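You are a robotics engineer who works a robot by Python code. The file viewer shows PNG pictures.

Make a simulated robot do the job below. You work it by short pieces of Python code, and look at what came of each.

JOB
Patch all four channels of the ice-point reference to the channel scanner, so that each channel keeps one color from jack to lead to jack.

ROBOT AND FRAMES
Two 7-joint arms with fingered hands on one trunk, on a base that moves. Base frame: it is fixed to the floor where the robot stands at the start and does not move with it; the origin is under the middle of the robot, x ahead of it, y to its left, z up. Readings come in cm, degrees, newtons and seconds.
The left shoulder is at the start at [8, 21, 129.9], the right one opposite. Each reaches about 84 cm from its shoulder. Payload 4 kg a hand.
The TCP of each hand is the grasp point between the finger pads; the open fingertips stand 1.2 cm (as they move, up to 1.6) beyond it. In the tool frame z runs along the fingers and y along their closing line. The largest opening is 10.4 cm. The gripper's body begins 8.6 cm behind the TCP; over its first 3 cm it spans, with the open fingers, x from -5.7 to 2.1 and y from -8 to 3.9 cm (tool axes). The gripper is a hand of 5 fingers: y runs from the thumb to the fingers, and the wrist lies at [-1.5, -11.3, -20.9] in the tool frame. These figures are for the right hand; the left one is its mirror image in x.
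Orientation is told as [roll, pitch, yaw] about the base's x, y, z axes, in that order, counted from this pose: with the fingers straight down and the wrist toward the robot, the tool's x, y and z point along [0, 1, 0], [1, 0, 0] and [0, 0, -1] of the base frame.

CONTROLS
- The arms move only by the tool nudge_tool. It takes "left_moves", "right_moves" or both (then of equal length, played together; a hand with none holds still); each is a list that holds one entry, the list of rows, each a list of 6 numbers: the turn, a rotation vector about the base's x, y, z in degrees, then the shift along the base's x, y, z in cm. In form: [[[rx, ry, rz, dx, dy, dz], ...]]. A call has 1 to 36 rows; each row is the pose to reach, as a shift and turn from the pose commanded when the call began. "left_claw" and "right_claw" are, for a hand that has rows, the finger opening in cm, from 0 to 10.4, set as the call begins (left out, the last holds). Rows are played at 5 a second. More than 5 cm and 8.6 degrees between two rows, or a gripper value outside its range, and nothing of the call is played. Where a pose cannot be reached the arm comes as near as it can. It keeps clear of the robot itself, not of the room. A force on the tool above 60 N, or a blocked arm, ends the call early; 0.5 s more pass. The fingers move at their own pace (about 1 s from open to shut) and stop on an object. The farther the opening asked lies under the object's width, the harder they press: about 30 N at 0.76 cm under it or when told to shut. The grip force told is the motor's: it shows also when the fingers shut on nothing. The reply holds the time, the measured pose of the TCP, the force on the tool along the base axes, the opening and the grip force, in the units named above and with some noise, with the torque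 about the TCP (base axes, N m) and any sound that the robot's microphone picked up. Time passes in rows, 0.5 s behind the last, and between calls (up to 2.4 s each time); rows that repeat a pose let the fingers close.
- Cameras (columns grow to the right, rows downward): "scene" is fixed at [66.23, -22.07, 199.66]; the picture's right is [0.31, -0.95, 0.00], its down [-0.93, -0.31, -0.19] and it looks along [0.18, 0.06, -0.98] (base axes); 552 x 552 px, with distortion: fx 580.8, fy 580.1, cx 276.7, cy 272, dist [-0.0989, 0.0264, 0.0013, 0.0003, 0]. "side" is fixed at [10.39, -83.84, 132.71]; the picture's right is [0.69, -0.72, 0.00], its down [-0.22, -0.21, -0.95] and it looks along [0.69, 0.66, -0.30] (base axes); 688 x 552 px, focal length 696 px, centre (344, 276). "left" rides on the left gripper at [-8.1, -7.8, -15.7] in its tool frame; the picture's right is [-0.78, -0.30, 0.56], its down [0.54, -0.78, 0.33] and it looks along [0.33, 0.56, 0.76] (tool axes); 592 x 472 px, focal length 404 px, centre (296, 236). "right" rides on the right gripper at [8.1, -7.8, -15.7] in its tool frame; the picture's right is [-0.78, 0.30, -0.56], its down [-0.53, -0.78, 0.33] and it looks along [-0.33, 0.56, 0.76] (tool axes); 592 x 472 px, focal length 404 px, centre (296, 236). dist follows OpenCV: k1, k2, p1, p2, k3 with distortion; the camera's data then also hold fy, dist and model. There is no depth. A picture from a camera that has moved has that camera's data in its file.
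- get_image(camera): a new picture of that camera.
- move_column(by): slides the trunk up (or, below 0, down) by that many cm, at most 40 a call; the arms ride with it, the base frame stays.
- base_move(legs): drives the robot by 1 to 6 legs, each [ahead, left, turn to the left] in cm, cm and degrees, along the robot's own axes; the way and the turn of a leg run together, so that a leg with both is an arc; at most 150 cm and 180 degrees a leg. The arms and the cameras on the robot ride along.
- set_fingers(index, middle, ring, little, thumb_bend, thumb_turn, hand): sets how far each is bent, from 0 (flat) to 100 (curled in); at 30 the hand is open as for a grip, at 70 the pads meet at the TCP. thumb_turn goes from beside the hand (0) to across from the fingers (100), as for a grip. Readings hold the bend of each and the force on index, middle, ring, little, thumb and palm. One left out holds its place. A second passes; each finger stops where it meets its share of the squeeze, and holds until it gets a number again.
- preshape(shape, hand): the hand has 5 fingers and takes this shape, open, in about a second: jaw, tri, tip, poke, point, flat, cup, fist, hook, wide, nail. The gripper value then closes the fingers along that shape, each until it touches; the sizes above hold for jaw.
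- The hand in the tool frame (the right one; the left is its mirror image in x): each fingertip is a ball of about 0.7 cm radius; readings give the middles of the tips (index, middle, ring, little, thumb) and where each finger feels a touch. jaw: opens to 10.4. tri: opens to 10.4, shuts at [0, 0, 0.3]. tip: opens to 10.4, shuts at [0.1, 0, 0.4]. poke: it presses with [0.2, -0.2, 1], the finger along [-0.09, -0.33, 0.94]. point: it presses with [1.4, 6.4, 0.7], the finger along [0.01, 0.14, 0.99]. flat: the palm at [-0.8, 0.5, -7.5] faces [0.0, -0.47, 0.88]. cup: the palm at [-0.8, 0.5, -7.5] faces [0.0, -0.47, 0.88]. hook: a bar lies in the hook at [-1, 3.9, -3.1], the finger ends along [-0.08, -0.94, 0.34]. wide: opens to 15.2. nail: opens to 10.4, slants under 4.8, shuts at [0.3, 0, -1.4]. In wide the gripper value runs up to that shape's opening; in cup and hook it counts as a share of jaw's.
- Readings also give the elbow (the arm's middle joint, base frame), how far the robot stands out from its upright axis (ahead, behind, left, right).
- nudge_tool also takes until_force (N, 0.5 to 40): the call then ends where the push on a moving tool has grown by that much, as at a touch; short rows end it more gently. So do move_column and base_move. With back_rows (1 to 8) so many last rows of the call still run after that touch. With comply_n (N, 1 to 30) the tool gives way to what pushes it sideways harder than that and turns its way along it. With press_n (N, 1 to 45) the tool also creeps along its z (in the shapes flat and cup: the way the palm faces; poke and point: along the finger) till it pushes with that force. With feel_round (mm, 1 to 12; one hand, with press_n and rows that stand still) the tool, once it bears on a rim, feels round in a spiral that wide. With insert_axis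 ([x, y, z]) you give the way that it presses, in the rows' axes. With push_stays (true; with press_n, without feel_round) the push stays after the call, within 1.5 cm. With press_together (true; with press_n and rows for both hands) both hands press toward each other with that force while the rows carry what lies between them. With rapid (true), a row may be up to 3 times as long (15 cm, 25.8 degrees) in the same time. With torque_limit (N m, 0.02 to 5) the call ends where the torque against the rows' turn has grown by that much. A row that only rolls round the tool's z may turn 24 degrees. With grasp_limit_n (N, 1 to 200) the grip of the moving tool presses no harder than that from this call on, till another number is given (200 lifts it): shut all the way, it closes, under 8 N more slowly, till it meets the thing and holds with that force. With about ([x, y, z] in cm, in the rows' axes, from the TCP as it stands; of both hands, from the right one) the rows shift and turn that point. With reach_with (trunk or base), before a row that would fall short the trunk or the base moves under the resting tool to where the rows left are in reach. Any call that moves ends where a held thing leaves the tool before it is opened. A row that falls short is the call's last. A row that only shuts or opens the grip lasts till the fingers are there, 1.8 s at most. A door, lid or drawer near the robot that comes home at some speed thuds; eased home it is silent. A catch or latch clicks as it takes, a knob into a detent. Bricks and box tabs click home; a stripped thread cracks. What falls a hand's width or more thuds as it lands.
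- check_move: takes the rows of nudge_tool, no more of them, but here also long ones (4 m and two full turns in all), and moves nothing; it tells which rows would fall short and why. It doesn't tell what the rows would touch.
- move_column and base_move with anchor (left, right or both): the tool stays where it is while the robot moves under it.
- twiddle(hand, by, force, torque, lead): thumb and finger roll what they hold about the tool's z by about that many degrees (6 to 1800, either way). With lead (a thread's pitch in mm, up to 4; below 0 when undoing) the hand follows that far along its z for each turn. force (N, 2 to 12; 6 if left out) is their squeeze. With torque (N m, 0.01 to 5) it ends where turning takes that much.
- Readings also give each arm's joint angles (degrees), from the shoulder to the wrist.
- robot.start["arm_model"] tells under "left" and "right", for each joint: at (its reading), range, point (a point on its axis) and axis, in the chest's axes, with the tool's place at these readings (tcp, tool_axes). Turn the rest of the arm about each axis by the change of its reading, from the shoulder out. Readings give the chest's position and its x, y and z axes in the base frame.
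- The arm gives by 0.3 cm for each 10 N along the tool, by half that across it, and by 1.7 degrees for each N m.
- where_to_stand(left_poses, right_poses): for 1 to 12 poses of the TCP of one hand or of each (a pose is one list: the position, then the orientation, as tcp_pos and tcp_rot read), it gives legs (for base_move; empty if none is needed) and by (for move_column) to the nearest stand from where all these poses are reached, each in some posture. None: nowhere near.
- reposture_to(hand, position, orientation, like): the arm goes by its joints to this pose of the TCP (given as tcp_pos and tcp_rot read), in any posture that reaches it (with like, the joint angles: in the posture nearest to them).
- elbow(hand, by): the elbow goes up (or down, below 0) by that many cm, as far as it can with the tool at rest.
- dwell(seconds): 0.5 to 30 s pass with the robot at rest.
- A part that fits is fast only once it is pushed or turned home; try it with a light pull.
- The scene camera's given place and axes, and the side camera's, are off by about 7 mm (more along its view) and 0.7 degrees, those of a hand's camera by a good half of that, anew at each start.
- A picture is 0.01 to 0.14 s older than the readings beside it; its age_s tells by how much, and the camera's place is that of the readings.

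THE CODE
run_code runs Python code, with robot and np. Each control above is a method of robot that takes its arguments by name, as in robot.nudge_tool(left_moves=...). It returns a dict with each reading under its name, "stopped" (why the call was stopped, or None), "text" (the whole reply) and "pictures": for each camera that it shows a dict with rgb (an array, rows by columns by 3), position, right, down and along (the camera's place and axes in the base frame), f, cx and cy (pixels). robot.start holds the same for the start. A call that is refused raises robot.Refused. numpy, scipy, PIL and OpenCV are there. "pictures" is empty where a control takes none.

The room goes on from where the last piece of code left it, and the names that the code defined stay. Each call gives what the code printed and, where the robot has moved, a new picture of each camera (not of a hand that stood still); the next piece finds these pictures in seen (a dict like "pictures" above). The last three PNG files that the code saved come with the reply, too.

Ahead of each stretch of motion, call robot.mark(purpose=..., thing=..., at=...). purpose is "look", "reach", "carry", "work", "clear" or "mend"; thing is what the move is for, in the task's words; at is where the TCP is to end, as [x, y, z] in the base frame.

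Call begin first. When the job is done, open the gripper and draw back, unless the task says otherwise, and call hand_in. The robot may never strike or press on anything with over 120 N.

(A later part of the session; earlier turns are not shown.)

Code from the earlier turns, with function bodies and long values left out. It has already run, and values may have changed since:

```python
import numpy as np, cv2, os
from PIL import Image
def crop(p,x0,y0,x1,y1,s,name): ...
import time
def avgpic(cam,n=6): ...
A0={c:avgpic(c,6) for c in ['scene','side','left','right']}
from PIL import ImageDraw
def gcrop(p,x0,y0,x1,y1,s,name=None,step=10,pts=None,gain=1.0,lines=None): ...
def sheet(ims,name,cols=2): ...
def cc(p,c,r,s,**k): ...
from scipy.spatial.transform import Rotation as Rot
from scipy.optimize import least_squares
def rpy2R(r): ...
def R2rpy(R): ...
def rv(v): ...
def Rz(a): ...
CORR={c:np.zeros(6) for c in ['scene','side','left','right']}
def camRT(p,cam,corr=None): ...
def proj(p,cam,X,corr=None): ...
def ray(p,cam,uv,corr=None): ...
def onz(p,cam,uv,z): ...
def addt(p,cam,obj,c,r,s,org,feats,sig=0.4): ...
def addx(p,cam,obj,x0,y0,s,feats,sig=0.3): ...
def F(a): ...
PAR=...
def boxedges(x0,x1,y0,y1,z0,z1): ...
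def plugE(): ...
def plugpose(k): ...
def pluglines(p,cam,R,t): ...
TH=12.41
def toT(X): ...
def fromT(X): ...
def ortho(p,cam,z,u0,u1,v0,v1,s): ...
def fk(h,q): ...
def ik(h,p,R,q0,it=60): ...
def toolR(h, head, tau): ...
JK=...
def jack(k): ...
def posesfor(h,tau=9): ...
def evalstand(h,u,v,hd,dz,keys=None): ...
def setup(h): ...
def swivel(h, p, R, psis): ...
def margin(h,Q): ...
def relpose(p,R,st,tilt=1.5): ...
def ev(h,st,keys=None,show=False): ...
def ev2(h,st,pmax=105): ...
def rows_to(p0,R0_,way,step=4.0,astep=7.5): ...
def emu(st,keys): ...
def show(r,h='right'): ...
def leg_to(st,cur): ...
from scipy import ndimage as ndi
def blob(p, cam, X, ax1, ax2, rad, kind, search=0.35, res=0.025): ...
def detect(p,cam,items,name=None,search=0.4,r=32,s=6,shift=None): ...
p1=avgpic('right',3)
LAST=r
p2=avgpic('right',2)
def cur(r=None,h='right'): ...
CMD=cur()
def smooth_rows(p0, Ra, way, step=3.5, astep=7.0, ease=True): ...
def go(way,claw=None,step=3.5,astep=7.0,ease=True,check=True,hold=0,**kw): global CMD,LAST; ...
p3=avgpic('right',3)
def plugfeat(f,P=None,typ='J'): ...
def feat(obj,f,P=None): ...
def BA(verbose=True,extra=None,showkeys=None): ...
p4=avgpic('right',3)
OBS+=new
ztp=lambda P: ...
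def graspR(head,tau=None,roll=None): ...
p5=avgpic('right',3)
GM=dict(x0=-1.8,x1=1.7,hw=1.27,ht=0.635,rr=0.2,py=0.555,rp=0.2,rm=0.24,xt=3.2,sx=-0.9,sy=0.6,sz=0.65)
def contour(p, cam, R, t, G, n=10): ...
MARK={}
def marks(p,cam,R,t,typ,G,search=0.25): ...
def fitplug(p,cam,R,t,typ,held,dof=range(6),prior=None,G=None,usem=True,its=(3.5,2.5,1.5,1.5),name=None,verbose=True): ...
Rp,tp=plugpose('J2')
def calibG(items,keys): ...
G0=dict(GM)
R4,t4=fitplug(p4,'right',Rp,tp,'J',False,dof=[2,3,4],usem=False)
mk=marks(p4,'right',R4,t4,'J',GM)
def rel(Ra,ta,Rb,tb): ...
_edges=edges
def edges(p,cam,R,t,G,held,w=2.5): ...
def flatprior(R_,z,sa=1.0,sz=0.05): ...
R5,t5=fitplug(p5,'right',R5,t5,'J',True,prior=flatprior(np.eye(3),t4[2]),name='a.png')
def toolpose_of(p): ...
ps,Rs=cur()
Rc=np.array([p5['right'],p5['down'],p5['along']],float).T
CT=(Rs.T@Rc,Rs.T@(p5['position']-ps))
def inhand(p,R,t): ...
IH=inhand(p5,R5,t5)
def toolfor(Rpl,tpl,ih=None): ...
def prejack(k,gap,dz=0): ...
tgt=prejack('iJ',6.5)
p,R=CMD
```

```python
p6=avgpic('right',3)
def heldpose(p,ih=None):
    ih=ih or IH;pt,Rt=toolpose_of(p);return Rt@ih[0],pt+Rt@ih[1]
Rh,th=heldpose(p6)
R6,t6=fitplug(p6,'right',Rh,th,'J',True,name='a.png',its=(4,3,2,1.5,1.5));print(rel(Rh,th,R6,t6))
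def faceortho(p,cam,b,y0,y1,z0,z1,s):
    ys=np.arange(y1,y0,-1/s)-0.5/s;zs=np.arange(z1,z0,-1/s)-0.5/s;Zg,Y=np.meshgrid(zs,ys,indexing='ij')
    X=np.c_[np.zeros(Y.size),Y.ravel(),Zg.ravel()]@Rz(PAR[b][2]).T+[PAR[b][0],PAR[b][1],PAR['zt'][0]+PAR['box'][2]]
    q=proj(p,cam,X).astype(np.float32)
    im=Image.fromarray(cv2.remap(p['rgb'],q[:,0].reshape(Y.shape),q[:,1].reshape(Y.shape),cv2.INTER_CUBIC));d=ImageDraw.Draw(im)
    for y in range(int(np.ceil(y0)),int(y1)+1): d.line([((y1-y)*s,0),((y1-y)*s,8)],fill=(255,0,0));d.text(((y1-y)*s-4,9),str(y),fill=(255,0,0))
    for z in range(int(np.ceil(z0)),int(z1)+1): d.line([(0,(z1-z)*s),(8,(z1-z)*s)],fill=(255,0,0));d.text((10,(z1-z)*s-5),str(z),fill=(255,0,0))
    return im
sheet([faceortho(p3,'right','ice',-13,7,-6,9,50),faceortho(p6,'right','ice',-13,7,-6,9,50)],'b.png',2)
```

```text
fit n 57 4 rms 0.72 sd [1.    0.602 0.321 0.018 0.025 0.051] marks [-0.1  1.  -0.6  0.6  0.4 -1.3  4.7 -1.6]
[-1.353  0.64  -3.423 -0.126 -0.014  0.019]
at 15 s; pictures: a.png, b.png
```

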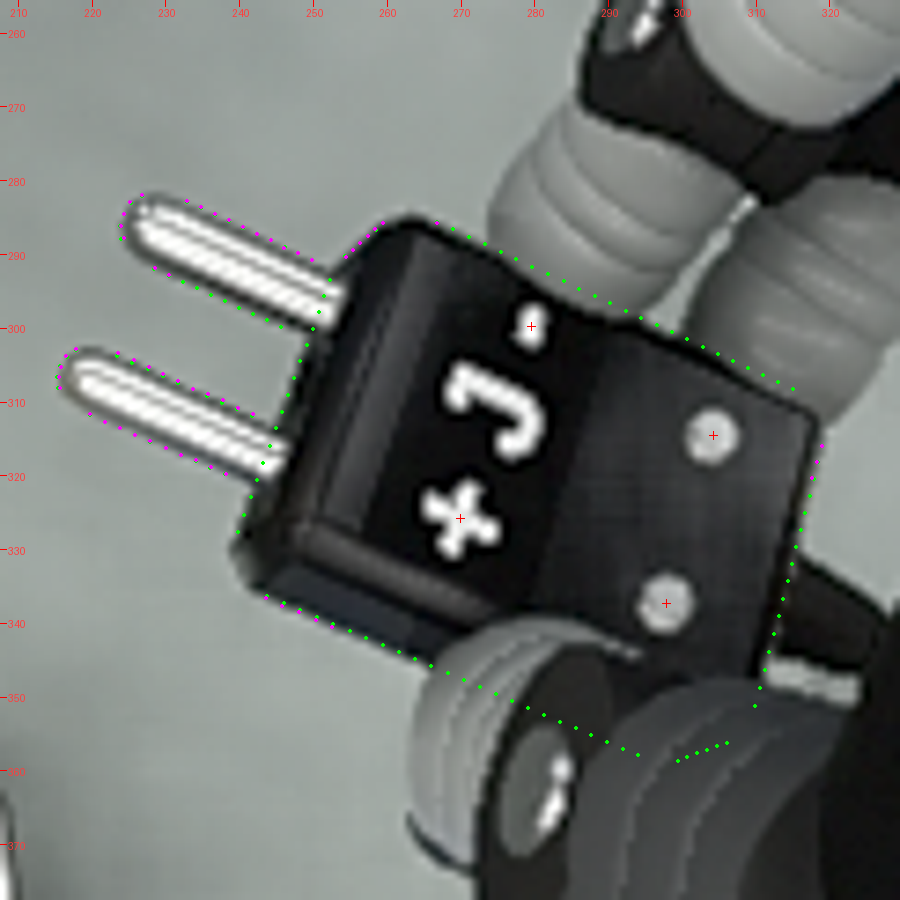

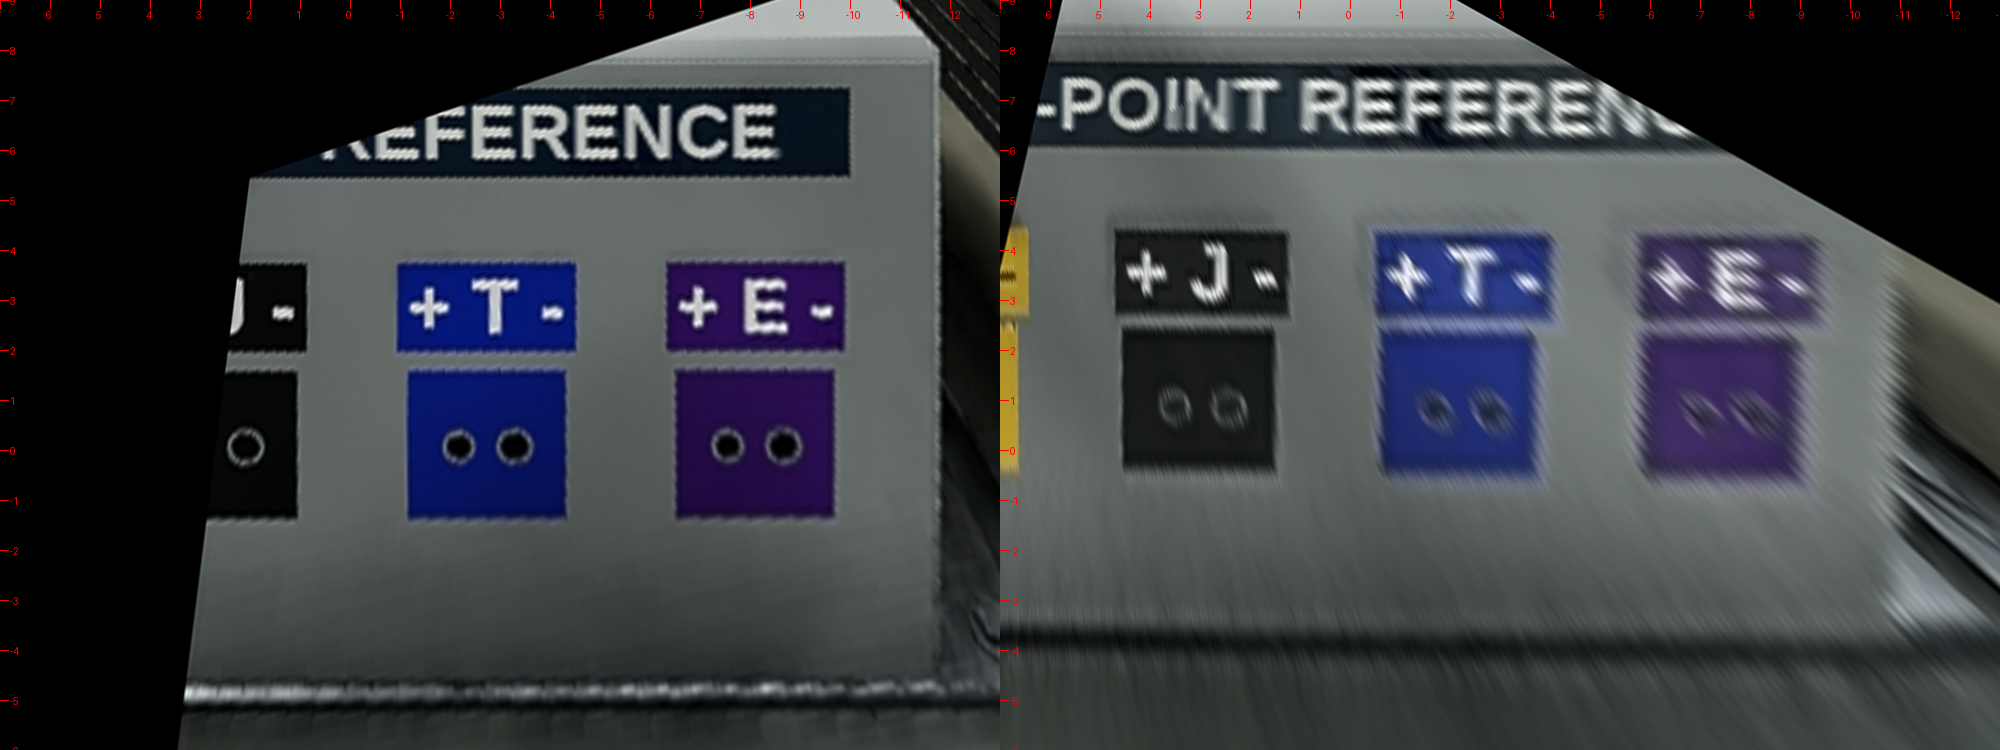

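```python
FM=dict(ja=1.6,jb=1.5,la=1.8,l0=1.9,l1=3.7,ld=0.0,t0=5.4,t1=7.2,ta=10.,td=0.0,pitch=5.4)
def facepts(G):
    out=[]
    def rect(yc,a,z0,z1,d,tag,ny,nz):
        for s_ in np.linspace(-0.85,0.85,ny):
            out.append(((d,yc+a*s_,z0),(0,1,0),tag+'b'));out.append(((d,yc+a*s_,z1),(0,1,0),tag+'t'))
        for s_ in np.linspace(0.15,0.85,nz):
            out.append(((d,yc+a,z0+(z1-z0)*s_),(0,0,1),tag+'l'));out.append(((d,yc-a,z0+(z1-z0)*s_),(0,0,1),tag+'r'))
    for i in range(4):
        yc=(1.5-i)*G['pitch']
        rect(yc,G['ja'],-G['jb'],G['jb'],0,f'j{i}',7,7);rect(yc,G['la'],G['l0'],G['l1'],G['ld'],f'l{i}',7,4)
    rect(0,G['ta'],G['t0'],G['t1'],G['td'],'t_',30,3)
    return np.array([o[0] for o in out],float),np.array([o[1] for o in out],float),[o[2] for o in out]
def boxpose(b): return Rz(PAR[b][2]),np.array([PAR[b][0],PAR[b][1],PAR['zt'][0]+PAR['box'][2]])
def handmask(uv):
    poly=np.array([(592,290),(520,225),(440,168),(390,172),(325,198),(265,275),(205,275),(205,330),(255,360),(262,395),(330,440),(430,430),(445,472),(592,472)],np.float32)
    return np.array([cv2.pointPolygonTest(poly,(float(a),float(b)),False)>=0 for a,b in uv])
def faceedges(p,cam,R,t,G,w,skip=()):
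    X,T,tags=facepts(G);U=proj(p,cam,X@R.T+t);U2=proj(p,cam,(X+0.01*T)@R.T+t)-U
    N=np.c_[U2[:,1],-U2[:,0]];N/=np.linalg.norm(N,axis=1)[:,None]
    Rc,tc=camRT(p,cam);dep=((X@R.T+t)-tc)@Rc[:,2]
    # outward side and scale
    cen=np.array([[0,(1.5-int(g[1]))*G['pitch'] if g[1]!='_' else 0,{'j':0,'l':2.8,'t':6.3}[g[0]]] for g in tags],float)
    O=np.cross(T,[1,0,0]);O*=np.sign(((X-cen)*O).sum(1))[:,None]
    sc_=((proj(p,cam,(X+0.1*O)@R.T+t)-U)*N).sum(1)*10;N*=np.sign(sc_)[:,None];sc_=np.abs(sc_)
    H,W=p['rgb'].shape[:2];ok=(U[:,0]>5)&(U[:,0]<W-6)&(U[:,1]>5)&(U[:,1]<H-6)&(dep>3)
    if cam=='right': ok&=~handmask(U)
    img=ndi.gaussian_filter(p['rgb'].astype(np.float32),(0.4,0.4,0));out=[]
    for i in np.where(ok)[0]:
        g_=tags[i]
        if g_[:2] in skip: continue
        if g_[0]+g_[2] in('jt','lb') and sc_[i]*0.4<3.5: continue
        if sc_[i]<1.6: continue
        ss=np.arange(-w-0.5,w+0.51,0.125);q=U[i]+ss[:,None]*N[i]
        prof=np.stack([ndi.map_coordinates(img[...,ch],[q[:,1],q[:,0]],order=3,prefilter=False,mode='nearest') for ch in range(3)],1)
        g=np.clip(np.gradient(prof.min(1))*8,0,None)[4:-4];s2=ss[4:-4]   # coloured/dark inside -> grey outside
        k=(g*np.exp(-0.5*(s2/w)**2)).argmax()
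        while 0<k<len(g)-1 and max(g[k-1],g[k+1])>g[k]: k+=1 if g[k+1]>g[k-1] else -1
        if 0<k<len(g)-1 and g[k]>8: out.append((i,U[i]+s2[k]*N[i],N[i]))
    return out,X,tags
def fitface(p,cam,b,init=None,skip=(),its=(7,4,2.5,1.8),name=None,srot=0.15,sz=0.15,verbose=True):
    Rb,tb=boxpose(b);R,t=init or (Rb,tb);Rc,tc=camRT(p,cam)
    for w in its:
        E,X,tags=faceedges(p,cam,R,t,FM,w,skip);idx=[e[0] for e in E];U=np.array([e[1] for e in E]);N=np.array([e[2] for e in E])
        def pose(x):
            D=rv(x[:3]);return D@Rb,tc+D@(tb-tc)+Rb@x[3:]
        def res(x):
            R1,t1=pose(x);r=((proj(p,cam,X[idx]@R1.T+t1)-U)*N).sum(1)/0.5
            r=np.sign(r)*np.sqrt(np.log1p((r/max(1.5,w*0.8))**2))*max(1.5,w*0.8)
            return np.r_[r,x[:3]/srot,x[3:]/[0.5,0.5,sz]]
        s=least_squares(res,np.zeros(6) if w==its[0] else s.x);R,t=pose(s.x)
    if verbose: print('  face n',len(E),'rms',np.sqrt(np.mean(s.fun**2)).round(2),'x',s.x,'sd',np.sqrt(np.diag(np.linalg.inv(s.jac.T@s.jac))))
    if name:
        u=proj(p,cam,X[idx]@R.T+t);x0,y0=np.maximum(u.min(0)-10,0).astype(int);x1,y1=(u.max(0)+10).astype(int);s_=min(1100/(x1-x0),1100/(y1-y0))
        im=gcrop(p,x0,y0,x1,y1,s_,gain=1.3,step=50);d=ImageDraw.Draw(im)
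        for arr,c in((u,(0,255,0)),(U,(255,0,255))):
            for q in arr: a,b_=(q[0]+.5-x0)*s_,(q[1]+.5-y0)*s_;d.ellipse([a-1.2,b_-1.2,a+1.2,b_+1.2],fill=c)
        im.save(name)
    return R,t,(E,X,tags)
FF={}
for nm,pp,b in(('p3',p3,'ice'),('p4',p4,'ice'),('p3s',p3,'scn'),('p4s',p4,'scn'),('p6',p6,'ice')):
    print(nm);R_,t_,(E,X,tags)=fitface(pp,'right',b,name='b.png' if nm=='p6' else None);FF[nm]=(pp,b,R_,t_,E)
    d={}
    for e in E: g=tags[e[0]];d.setdefault(g[0]+g[2],[]).append((e[1]-proj(pp,'right',R_@X[e[0]]+t_)[0])@e[2])
    print({k:(round(float(np.median(v)),2),len(v)) for k,v in d.items()})
```

```text
p3
  face n 150 rms 0.43 x [ 0.013 -0.254  0.075  0.001 -0.049 -0.088] sd [0.079 0.086 0.085 0.036 0.048 0.022]
{'jb': (-0.19, 17), 'jt': (0.06, 17), 'jr': (-0.06, 21), 'lb': (0.09, 17), 'lt': (-0.31, 16), 'lr': (-0.11, 12), 'jl': (-0.18, 14), 'll': (-0.31, 8), 'tb': (-0.16, 17), 'tt': (-0.07, 8), 'tr': (-0.04, 3)}
p4
  face n 59 rms 0.31 x [ 0.115 -0.057 -0.057 -0.015  0.038 -0.064] sd [0.096 0.131 0.11  0.042 0.051 0.042]
{'jb': (-0.05, 18), 'jr': (-0.16, 15), 'jl': (-0.16, 10), 'jt': (-0.05, 7), 'lb': (0.08, 6), 'lr': (0.17, 3)}
p3s
  face n 222 rms 0.57 x [ 0.017 -0.279  0.047  0.037 -0.144 -0.116] sd [0.074 0.095 0.06  0.076 0.037 0.048]
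{'jb': (-0.07, 28), 'jt': (0.07, 7), 'jl': (-0.15, 28), 'jr': (-0.26, 28), 'lb': (0.07, 9), 'lt': (-0.29, 28), 'll': (-0.34, 16), 'lr': (-0.01, 16), 'tb': (-0.31, 30), 'tt': (-0.17, 28), 'tl': (-0.31, 3), 'tr': (-0.33, 1)}
p4s
  face n 170 rms 0.6 x [ 0.143 -0.143  0.036 -0.059 -0.046 -0.087] sd [0.061 0.107 0.063 0.063 0.04  0.037]
{'jb': (-0.07, 28), 'jt': (-0.05, 21), 'jl': (-0.19, 27), 'jr': (-0.41, 22), 'lb': (-0.08, 21), 'lt': (-0.28, 14), 'll': (-0.45, 12), 'lr': (-0.15, 8), 'tb': (-0.47, 11), 'tt': (-0.25, 4), 'tl': (-0.27, 2)}
p6
  face n 162 rms 0.51 x [ 0.172 -0.305 -0.127  0.062  0.01   0.213] sd [0.095 0.05  0.033 0.019 0.027 0.034]
{'jb': (-0.07, 23), 'jr': (-0.15, 28), 'lr': (0.14, 16), 'jl': (0.08, 21), 'lt': (-0.29, 21), 'll': (-0.19, 12), 'tb': (-0.06, 23), 'tt': (0.07, 18)}
at 15 s; pictures: b.png
```

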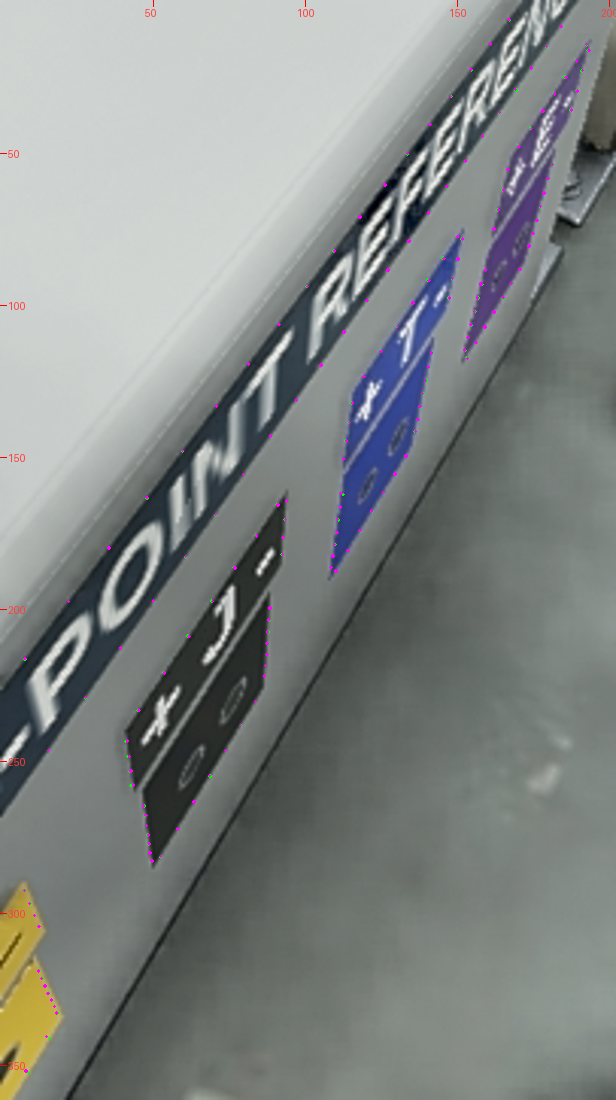

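```python
EOBS=[(v[0],'right',v[1],v[4]) for v in FF.values()]
for pp,cam,b in((p1,'right','ice'),(p2,'right','ice'),(A0['left'],'left','ice'),(A0['side'],'side','ice'),(A0['side'],'side','scn')):
    R_,t_,(E,X,tags)=fitface(pp,cam,b,its=(3,2,1.5));EOBS.append((pp,cam,b,E))
FK=['ja','jb','la','l0','l1','ld','t0','t1','ta','td'];FM0=dict(FM)
PAR['face']=np.array([FM[k] for k in FK]);PAR['bias']=np.array([-0.1])
def BA(verbose=True,showkeys=None):
    groups={}
    for o in OBS: groups.setdefault((id(o[0]),o[1]),[o[0],[],[]])[1].append(o)
    for e in EOBS: groups.setdefault((id(e[0]),e[1]),[e[0],[],[]])[2].append((e[2],np.array([a[0] for a in e[3]]),np.array([a[1] for a in e[3]]),np.array([a[2] for a in e[3]])))
    for (i,cam) in groups:
        if cam in('left','right') and f'n{i}' not in PAR: PAR[f'n{i}']=np.zeros(6)
    keys=list(PAR);sizes=[len(PAR[k]) for k in keys];x0=np.concatenate([PAR[k] for k in keys])
    def un(x):
        o={};i=0
        for k,n in zip(keys,sizes): o[k]=x[i:i+n];i+=n
        return o
    G=[(i,cam,v[0],v[1],np.array([o[4] for o in v[1]]),np.array([o[5] for o in v[1]])[:,None],v[2]) for (i,cam),v in groups.items()]
    fc={}
    def res(x):
        P=un(x);corr={c:P['c_'+c] for c in CORR};r=[];cache={}
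        key=(*P['face'],P['box'][0])
        if key not in fc: g=dict(zip(FK,P['face']));g['pitch']=P['box'][0];fc[key]=facepts(g)[0]
        XF=fc[key]
        for i,cam,pic,os_,uv,sg,es in G:
            cr=corr;od=lambda X:X
            if cam in('left','right'):
                n=P[f'n{i}'];cr={cam:corr[cam]+n};r.append(n/np.array([.1]*3+[.06]*3))
                if pic is A0['left'] or pic is A0['right']: od=lambda X:X@Rz(P['odo'][2]).T+[P['odo'][0],P['odo'][1],0]
            if os_:
                for o in os_:
                    if (o[2],o[3]) not in cache: cache[o[2],o[3]]=feat(o[2],o[3],P)
                r.append(((proj(pic,cam,od(np.array([cache[o[2],o[3]] for o in os_])),cr)-uv)/sg).ravel())
            for b,idx,U,N in es:
                X=XF[idx]@Rz(P[b][2]).T+[P[b][0],P[b][1],P['zt'][0]+P['box'][2]]
                r.append((((proj(pic,cam,od(X),cr)-U)*N).sum(1)+P['bias'][0])/0.5)
        for c in CORR:
            s=(0.45,0.45) if c in('scene','side') else (0.25,0.25)
            sg=np.array([s[0]]*3+[s[1]]*3);sg[5]*=1.6
            r.append(corr[c]/sg)
        r.append([(P['plug'][0]+0.9)/0.001,(P['plug'][6]-0.635)/0.01,(P['plug'][3]-0.68)/0.1,(P['zt'][0]-80.02)/0.08]);r.append(P['odo']/[0.3,0.3,0.2])
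        r.append((P['face']-np.array([FM0[k] for k in FK]))/0.03)
        return np.concatenate(r)
    s=least_squares(res,x0,loss='soft_l1',f_scale=1.5,max_nfev=12)
    P=un(s.x);sd_=un(np.sqrt(np.diag(np.linalg.pinv(s.jac.T@s.jac))))
    for k in keys: PAR[k]=P[k].copy()
    for c in CORR: CORR[c]=PAR['c_'+c]
    FM.update(zip(FK,map(float,PAR['face'])));FM['pitch']=float(PAR['box'][0])
    if verbose:
        print('rms',np.sqrt(np.mean(s.fun**2)))
        for k in keys:
            if showkeys is None or k in showkeys: print(k,PAR[k],'+-',sd_[k])
new=detect(p6,'right',['T1'],'a.png',0.5);OBS+=new
t=time.time();BA();print(time.time()-t)
```

```text
face n 29 rms 0.68 x [-0.084 -0.027  0.008 -0.073 -0.132  0.097] sd [0.139 0.141 0.147 0.209 0.122 0.123]
  face n 36 rms 0.64 x [-0.093 -0.015  0.01  -0.312 -0.075  0.045] sd [0.137 0.14  0.146 0.188 0.113 0.095]
  face n 70 rms 0.98 x [-0.142  0.12   0.082  0.482 -0.167 -0.133] sd [0.127 0.119 0.142 0.17  0.14  0.101]
  face n 208 rms 0.66 x [-0.126 -0.046 -0.009  0.262  0.257 -0.021] sd [0.075 0.092 0.109 0.281 0.215 0.133]
  face n 210 rms 0.52 x [-0.083  0.028 -0.006  0.49   0.209 -0.079] sd [0.074 0.081 0.116 0.203 0.232 0.129]
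T1 s+ [192.627 450.567] 92 [0.157 0.028 0.   ]
T1 s- [216.603 444.971] 87 [0.15  0.044 0.   ]
T1 p [188.734 417.013] 138 [ 0.126 -0.019  0.   ]
rms 0.578568699472716
zt [79.989] +- [0.079]
plug [-0.9    0.598  0.6    0.68   3.183  0.57   0.63 ] +- [0.001 0.005 0.009 0.1   0.018 0.017 0.01 ]
box [ 5.391  1.115  5.437 11.919 15.94  13.339 14.442 -0.199  0.114] +- [0.009 0.009 0.029 0.06  0.123 0.1   0.089 0.107 0.115]
c_scene [ 0.025 -0.235  0.549 -0.593 -0.177 -0.615] +- [0.179 0.195 0.13  0.418 0.382 0.218]
c_side [ 0.179 -0.329 -0.175 -0.444  0.248 -0.219] +- [0.062 0.143 0.051 0.299 0.149 0.195]
c_left [-0.144  0.09   0.431  0.187  0.071 -0.48 ] +- [0.168 0.137 0.168 0.151 0.145 0.141]
c_right [ 0.022 -0.316 -0.159  0.055 -0.465 -0.385] +- [0.087 0.077 0.121 0.065 0.07  0.094]
T1 [ 89.049   5.627 -52.429] +- [0.069 0.066 0.633]
T2 [ 81.981   0.117 -52.214] +- [0.063 0.062 0.706]
K1 [ 65.961   7.345 114.404] +- [0.073 0.076 0.565]
K2 [ 57.74    3.687 114.103] +- [0.078 0.087 0.54 ]
J1 [ 97.313 -13.772  72.049] +- [0.068 0.064 0.668]
J2 [ 88.762 -11.017  72.036] +- [0.062 0.059 0.363]
E1 [ 99.29  -32.04  -27.023] +- [0.091 0.079 1.107]
E2 [ 95.347 -40.114 -26.675] +- [0.102 0.083 1.122]
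ice [99.353  0.148 12.26 ] +- [0.068 0.068 0.139]
scn [105.732 -29.121  12.309] +- [0.085 0.08  0.141]
plus [0.649 0.678 0.67  0.691] +- [0.015 0.018 0.022 0.043]
odo [-0.03  -0.086 -0.027] +- [0.123 0.178 0.104]
n140640287111680 [-0.022  0.014  0.048  0.01   0.004 -0.008] +- [0.097 0.095 0.105 0.06  0.059 0.06 ]
n140640287106688 [ 0.027 -0.051 -0.001 -0.002 -0.018 -0.003] +- [0.084 0.083 0.085 0.059 0.06  0.056]
n140640116203712 [ 0.029 -0.029 -0.025 -0.015  0.011  0.005] +- [0.076 0.077 0.066 0.054 0.052 0.045]
n140640205488384 [ 0.07   0.126 -0.04   0.044  0.011 -0.076] +- [0.083 0.096 0.069 0.061 0.051 0.046]
n140640116245056 [-0.13  -0.058  0.107 -0.019 -0.01  -0.044] +- [0.077 0.063 0.064 0.039 0.044 0.038]
n140640108165312 [ 0.031  0.089  0.056  0.017 -0.07   0.015] +- [0.074 0.064 0.064 0.038 0.046 0.041]
face [ 1.591  1.5    1.788  1.905  3.69  -0.027  5.408  7.201  9.982 -0.032] +- [0.004 0.005 0.005 0.008 0.009 0.005 0.011 0.013 0.018 0.01 ]
bias [-0.165] +- [0.032]
n140640071126784 [-0.051 -0.095 -0.132 -0.018  0.049  0.128] +- [0.08  0.086 0.077 0.055 0.063 0.061]
1.9891762733459473
at 15 s; pictures: a.png
```

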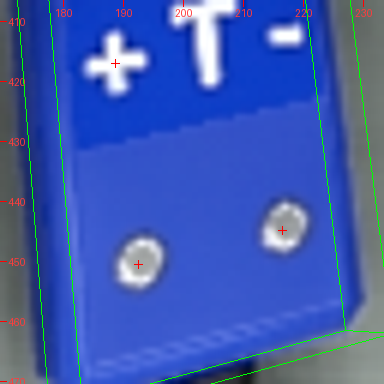

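```python
def jackframe(k,Rb,tb): return Rb,tb+Rb@[0,(1.5-JK[k][1])*FM['pitch'],0]
def measure(p,k,typ,skip=(),init=None,names=('a.png','b.png'),sz=0.15):
    global IH
    Rh,th=init or heldpose(p)
    pr=lambda R1,t1: rel(Rh,th,R1,t1)/[3,3,6,0.3,0.3,0.1]
    Rp_,tp_=fitplug(p,'right',Rh,th,typ,True,name=names[0],its=(4,3,2,1.5,1.5),prior=pr);print(' plug change in hand',rel(Rh,th,Rp_,tp_))
    IH=inhand(p,Rp_,tp_)
    Rb,tb,_=fitface(p,'right',JK[k][0],skip=skip,name=names[1],sz=sz)
    Rj,tj=jackframe(k,Rb,tb)
    print(' plug in jack frame: rot',rel(Rj,tj,Rp_,tp_)[:3],'tip mid',Rj.T@(tp_+Rp_@[3.2,0,0]-tj),' jack vs model',Rz(TH).T@(tj-jack(k)))
    return Rj,tj
Rj,tj=measure(p6,'iJ','J')
print(IH)
R4,t4=fitplug(p4,'right',Rp,tp,'J',False,its=(4,3,2,1.5));print(rel(Rp,tp,R4,t4),t4)
```

```text
fit n 57 4 rms 0.7 sd [1.007 0.606 0.329 0.016 0.023 0.046] marks [-0.1  1.  -0.7  0.6  0.4 -1.5  4.7 -1.7]
 plug change in hand [-1.205  0.698 -3.519 -0.143 -0.097  0.   ]
  face n 162 rms 0.36 x [-0.018 -0.078 -0.083  0.005  0.018  0.181] sd [0.092 0.049 0.032 0.018 0.026 0.033]
 plug in jack frame: rot [-1.348  0.803 -3.106] tip mid [-6.819 -0.346 -0.215]  jack vs model [0.018 0.002 0.19 ]
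(array([[ 0.987, -0.047,  0.155],
       [-0.046, -0.999, -0.006],
       [ 0.155, -0.002, -0.988]]), array([ 0.232, -0.12 ,  0.697]))
  fit n 89 4 rms 0.57 sd [0.594 0.59  0.288 0.014 0.016 0.038] marks [-0.7  0.6 -1.2  1.1  0.6 -1.5  2.5 -0.6]
[-0.273 -0.691  0.43   0.009  0.004 -0.043] [ 88.678 -10.985  80.573]
at 15 s; pictures: a.png, b.png
```

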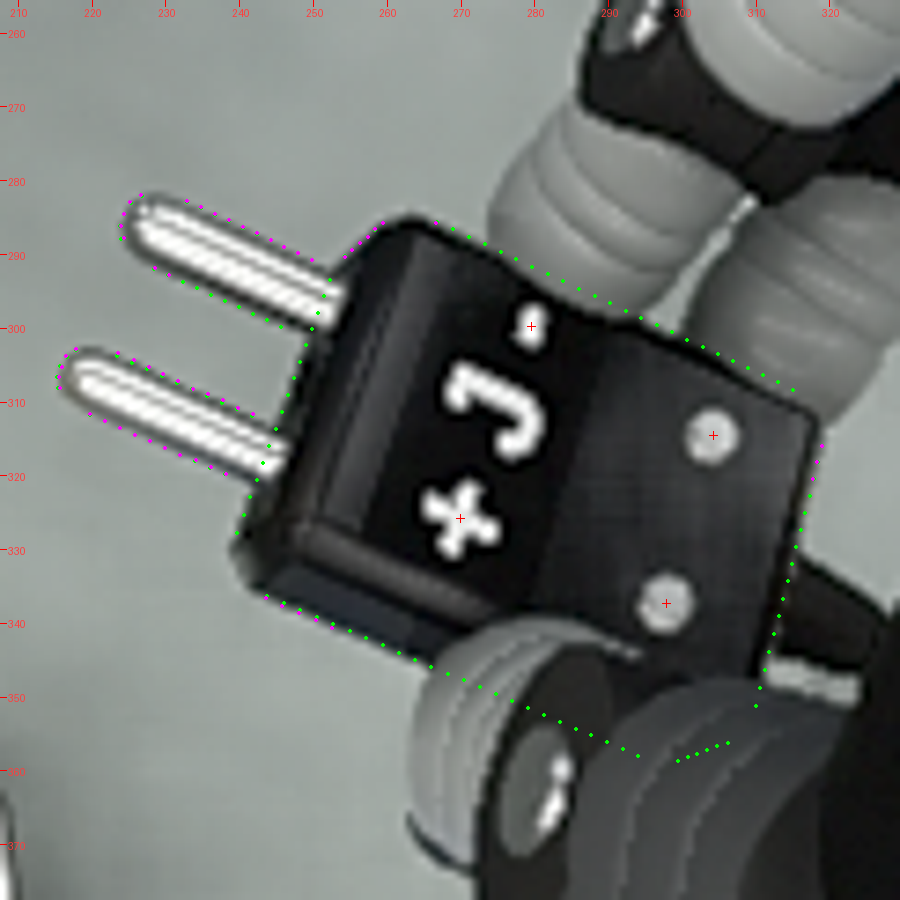

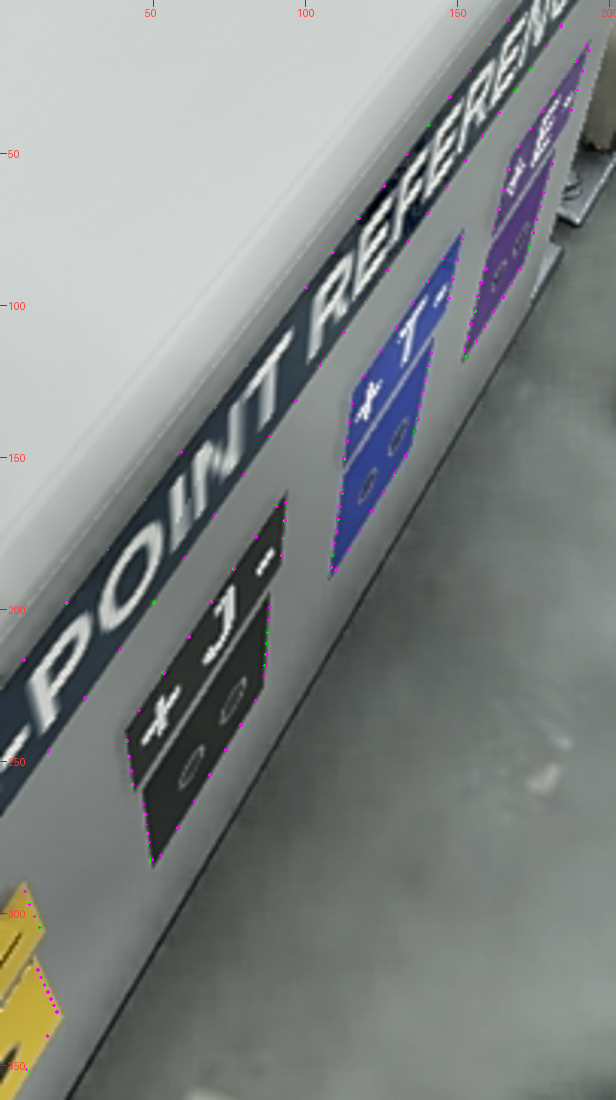

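```python
def atjack(gap,dy=0,dz=0): return toolfor(Rj,tj+Rj@[-3.2-gap,dy,dz])
def state(r=None):
    p,R=cur(r);Rp_=R@IH[0];tp_=p+R@IH[1];r=r or LAST
    print(' => tip in jack frame',Rj.T@(tp_+Rp_@[3.2,0,0]-tj),'rot',rel(Rj,tj,Rp_,tp_)[:3],'F',Rj.T@np.array(r['right_ft_force']),'M',Rj.T@np.array(r['right_torque']))
    ex=[l for l in r['text'].split('\n') if not l.startswith(('left_','right_','time','trunk','robot x','stands','chest'))];print(ex)
r=go([atjack(2.0),atjack(0.6)],step=2.2);state()
p7=avgpic('right',2);s7=avgpic('side',2)
Rh,th=heldpose(p7)
gcrop(s7,320,290,390,350,14,'a.png',gain=1.5,lines=pluglines(s7,'side',Rh,th))
```

```text
rows 5 err [-0.039 -0.029 -0.072] [ 0.046 -0.203  0.073]
t 16.2 stopped None
 tcp [94.73  1.78 86.19] T [-4.164  2.587 86.19 ] rot [9.2, 0.3, -80.4] F [0.5, 0.6, -0.7] M [0.0, 0.02, 0.04]
 grip 1.46 29.9 ff [15.9, 14.2, 0.0, 0.1, 30.1, 0.1] bend [64.0, 64.0, 100.0, 100.0, 62.0, 100.0]
 tips [[0.68, 1.47, 0.4], [-1.03, 1.55, 0.38], [-2.52, -0.57, -6.54], [-3.65, -0.64, -7.15], [-0.22, -1.8, 0.35]]
 q [-2.5, 37.9, 13.0, 64.2, -46.6, -103.8, 104.9] elbow [62.4, -2.35, 99.03]
 base [30.84, -3.52, 39.5] chest [31.08, -2.75, 123.94] [0.771, 0.6369, -0.003] left [70.64, 38.15, 93.33]
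 => tip in jack frame [-0.642 -0.016 -0.059] rot [ 0.003 -0.208  0.073] F [ 0.614  0.481 -0.7  ] M [0.004 0.02  0.04 ]
["right joints allow a turn about the tool's z of: [80.0, -280.0]"]
at 16 s; pictures: scene, right, side, a.png
```

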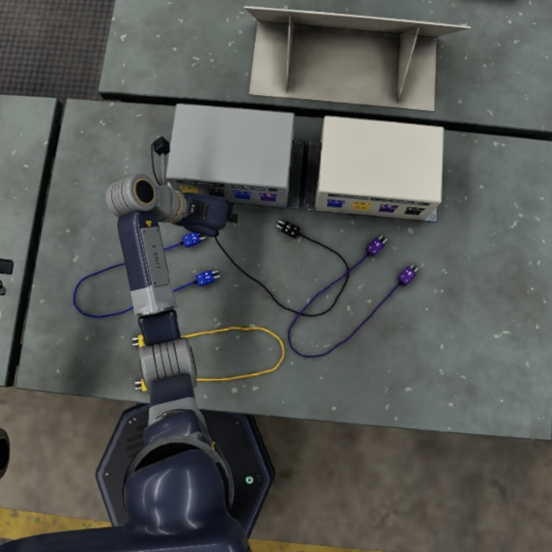

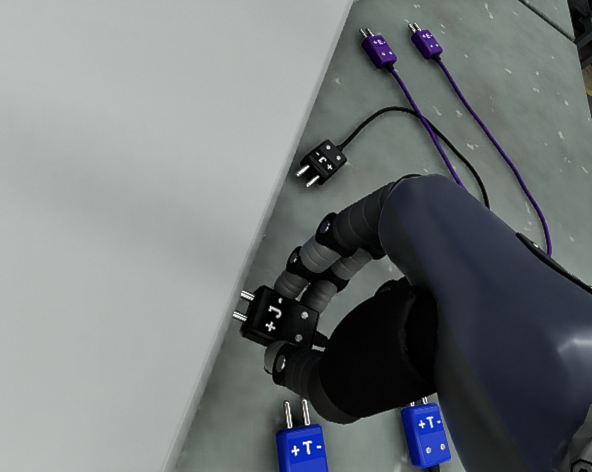

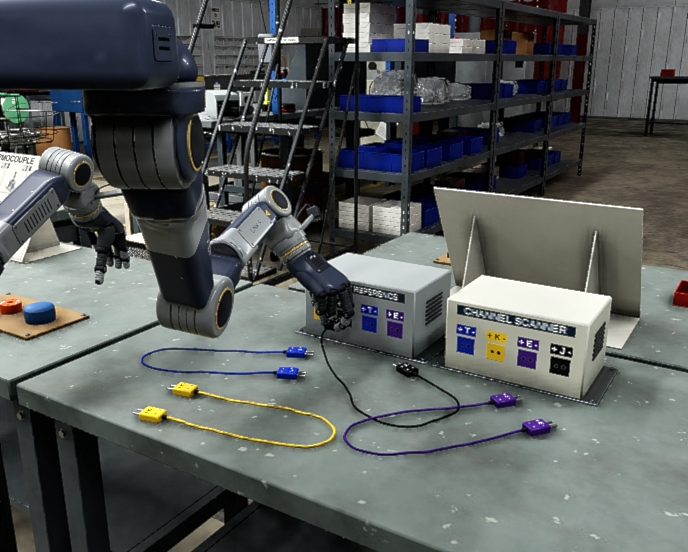

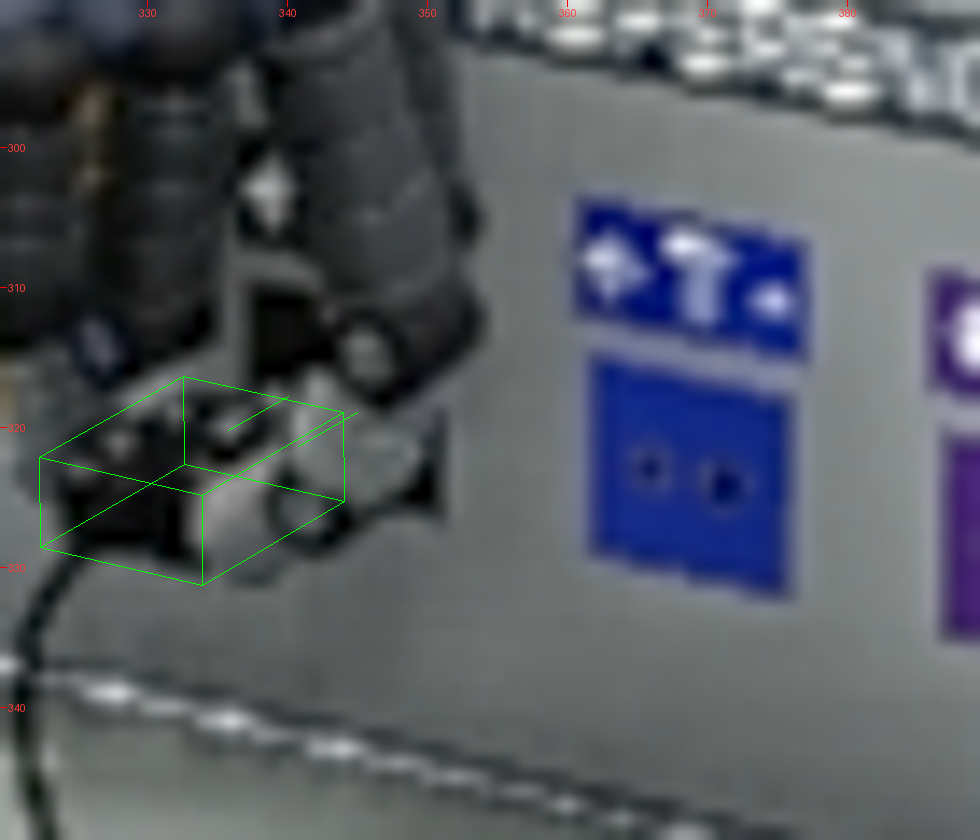

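```python
robot.mark(purpose='work',thing='push the black plug into the black jack of the ice-point reference',at=[float(x) for x in atjack(-1.5)[0]])
r=go([atjack(-1.4,0.01,0.04)],step=0.2,ease=False,until_force=6);state()
```

```text
rows 10 err [-0.422 -0.171 -0.155] [-0.052 -0.219  0.073]
t 18.8 stopped stopped in row 10 (right hand): the force on the tool changed by as much as was asked; the commanded pose now lies on the row's line, as far along as the tool got
 tcp [96.3   2.07 86.15] T [-2.568  2.533 86.15 ] rot [9.2, 0.2, -80.4] F [1.1, 0.4, -1.0] M [-0.06, 0.01, 0.03]
 grip 1.47 29.9 ff [14.8, 14.8, 0.0, 0.0, 29.2, 0.1] bend [64.0, 63.0, 100.0, 100.0, 62.0, 100.0]
 tips [[0.68, 1.47, 0.4], [-0.97, 1.72, 0.46], [-2.52, -0.57, -6.54], [-3.65, -0.64, -7.15], [-0.47, -1.82, 0.3]]
 q [-1.1, 40.8, 12.9, 59.6, -46.9, -102.0, 105.5] elbow [63.94, -2.16, 99.85]
 base [30.85, -3.52, 39.5] chest [31.09, -2.74, 123.94] [0.7708, 0.637, -0.003] left [70.65, 38.17, 93.33]
 => tip in jack frame [ 0.953 -0.065 -0.102] rot [-0.097 -0.204  0.073] F [ 1.158  0.16  -1.001] M [-0.057  0.022  0.03 ]
["right joints allow a turn about the tool's z of: [70.0, -280.0]", "stopped in row 10 (right hand): the force on the tool changed by as much as was asked; the commanded pose now lies on the row's line, as far along as the tool got"]
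at 19 s; pictures: scene, right, side
```

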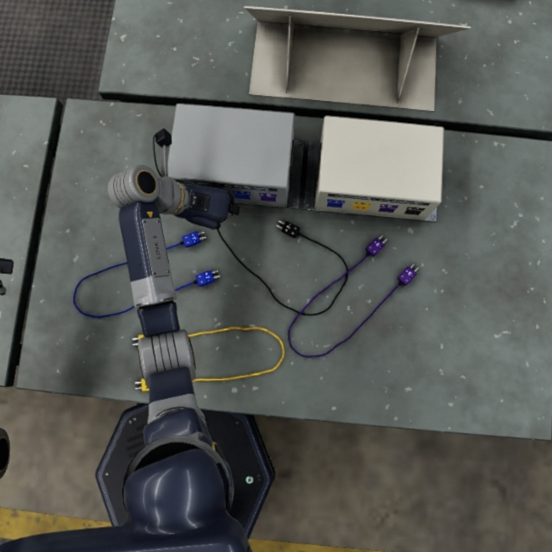

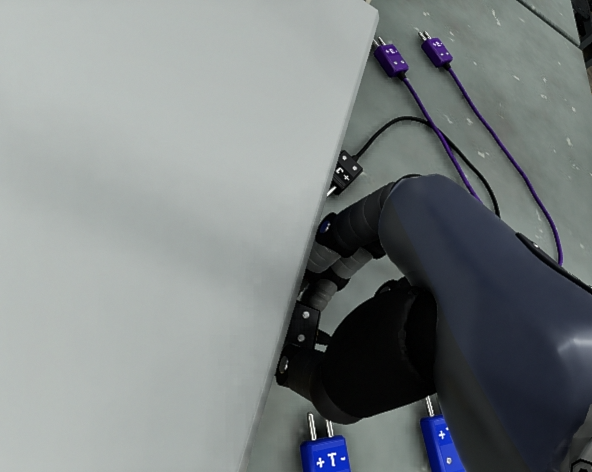

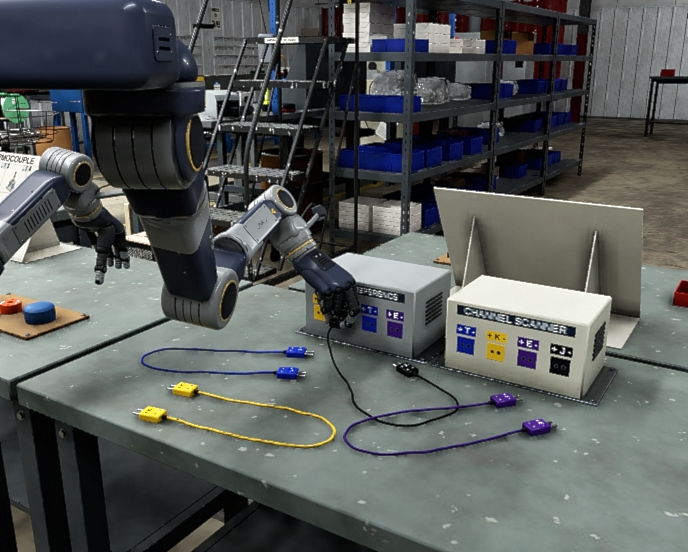

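```python
def press(n,rows=6,**kw):
    global LAST,CMD
    r=robot.nudge_tool(right_moves=[[[0.]*6]*rows],press_n=n,insert_axis=[float(x) for x in Rj[:,0]],**kw);LAST=r;CMD=cur(r);show(r);state();return r
def screws(p):
    Rh,th=heldpose(p);m=marks(p,'right',Rh,th,'J',GM,0.6)[:2]
    print(' screws shift in plug frame',[(a[0],a[3][:2]) for a in m])
screws(seen['right'])
r=press(18,7)
p8=avgpic('right',2);screws(p8)
gcrop(p8,230,190,400,400,5,'a.png',gain=1.6)
s8=avgpic('side',2);gcrop(s8,310,270,390,350,12,'b.png',gain=1.6)
```

```text
screws shift in plug frame [('s+', array([-0.159, -0.055])), ('s-', array([-0.08 , -0.069]))]
t 20.7 stopped None
 tcp [96.66  2.14 86.24] T [-2.202  2.524 86.24 ] rot [8.3, 0.4, -80.6] F [-12.6, -3.2, 0.8] M [-0.09, 0.0, 0.03]
 grip 1.42 30.0 ff [14.3, 14.7, 0.0, 0.1, 29.4, 0.0] bend [64.0, 63.0, 100.0, 100.0, 62.0, 100.0]
 tips [[0.96, 1.45, 0.43], [-0.97, 1.72, 0.46], [-2.52, -0.57, -6.54], [-3.65, -0.64, -7.15], [-0.52, -1.82, 0.22]]
 q [-0.4, 42.8, 13.2, 56.2, -46.8, -101.7, 105.7] elbow [64.71, -1.78, 100.87]
 base [30.84, -3.52, 39.5] chest [30.86, -2.99, 123.92] [0.7709, 0.6369, -0.001] left [70.56, 38.18, 93.5]
 => tip in jack frame [ 1.31  -0.081 -0.067] rot [ 0.144  0.686 -0.122] F [-12.99   -0.471   0.816] M [-0.088  0.019  0.03 ]
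["right joints allow a turn about the tool's z of: [70.0, -270.0]"]
 screws shift in plug frame [('s+', array([-0.469, -0.062])), ('s-', array([-0.414, -0.097]))]
at 21 s; pictures: scene, right, side, a.png, b.png
```

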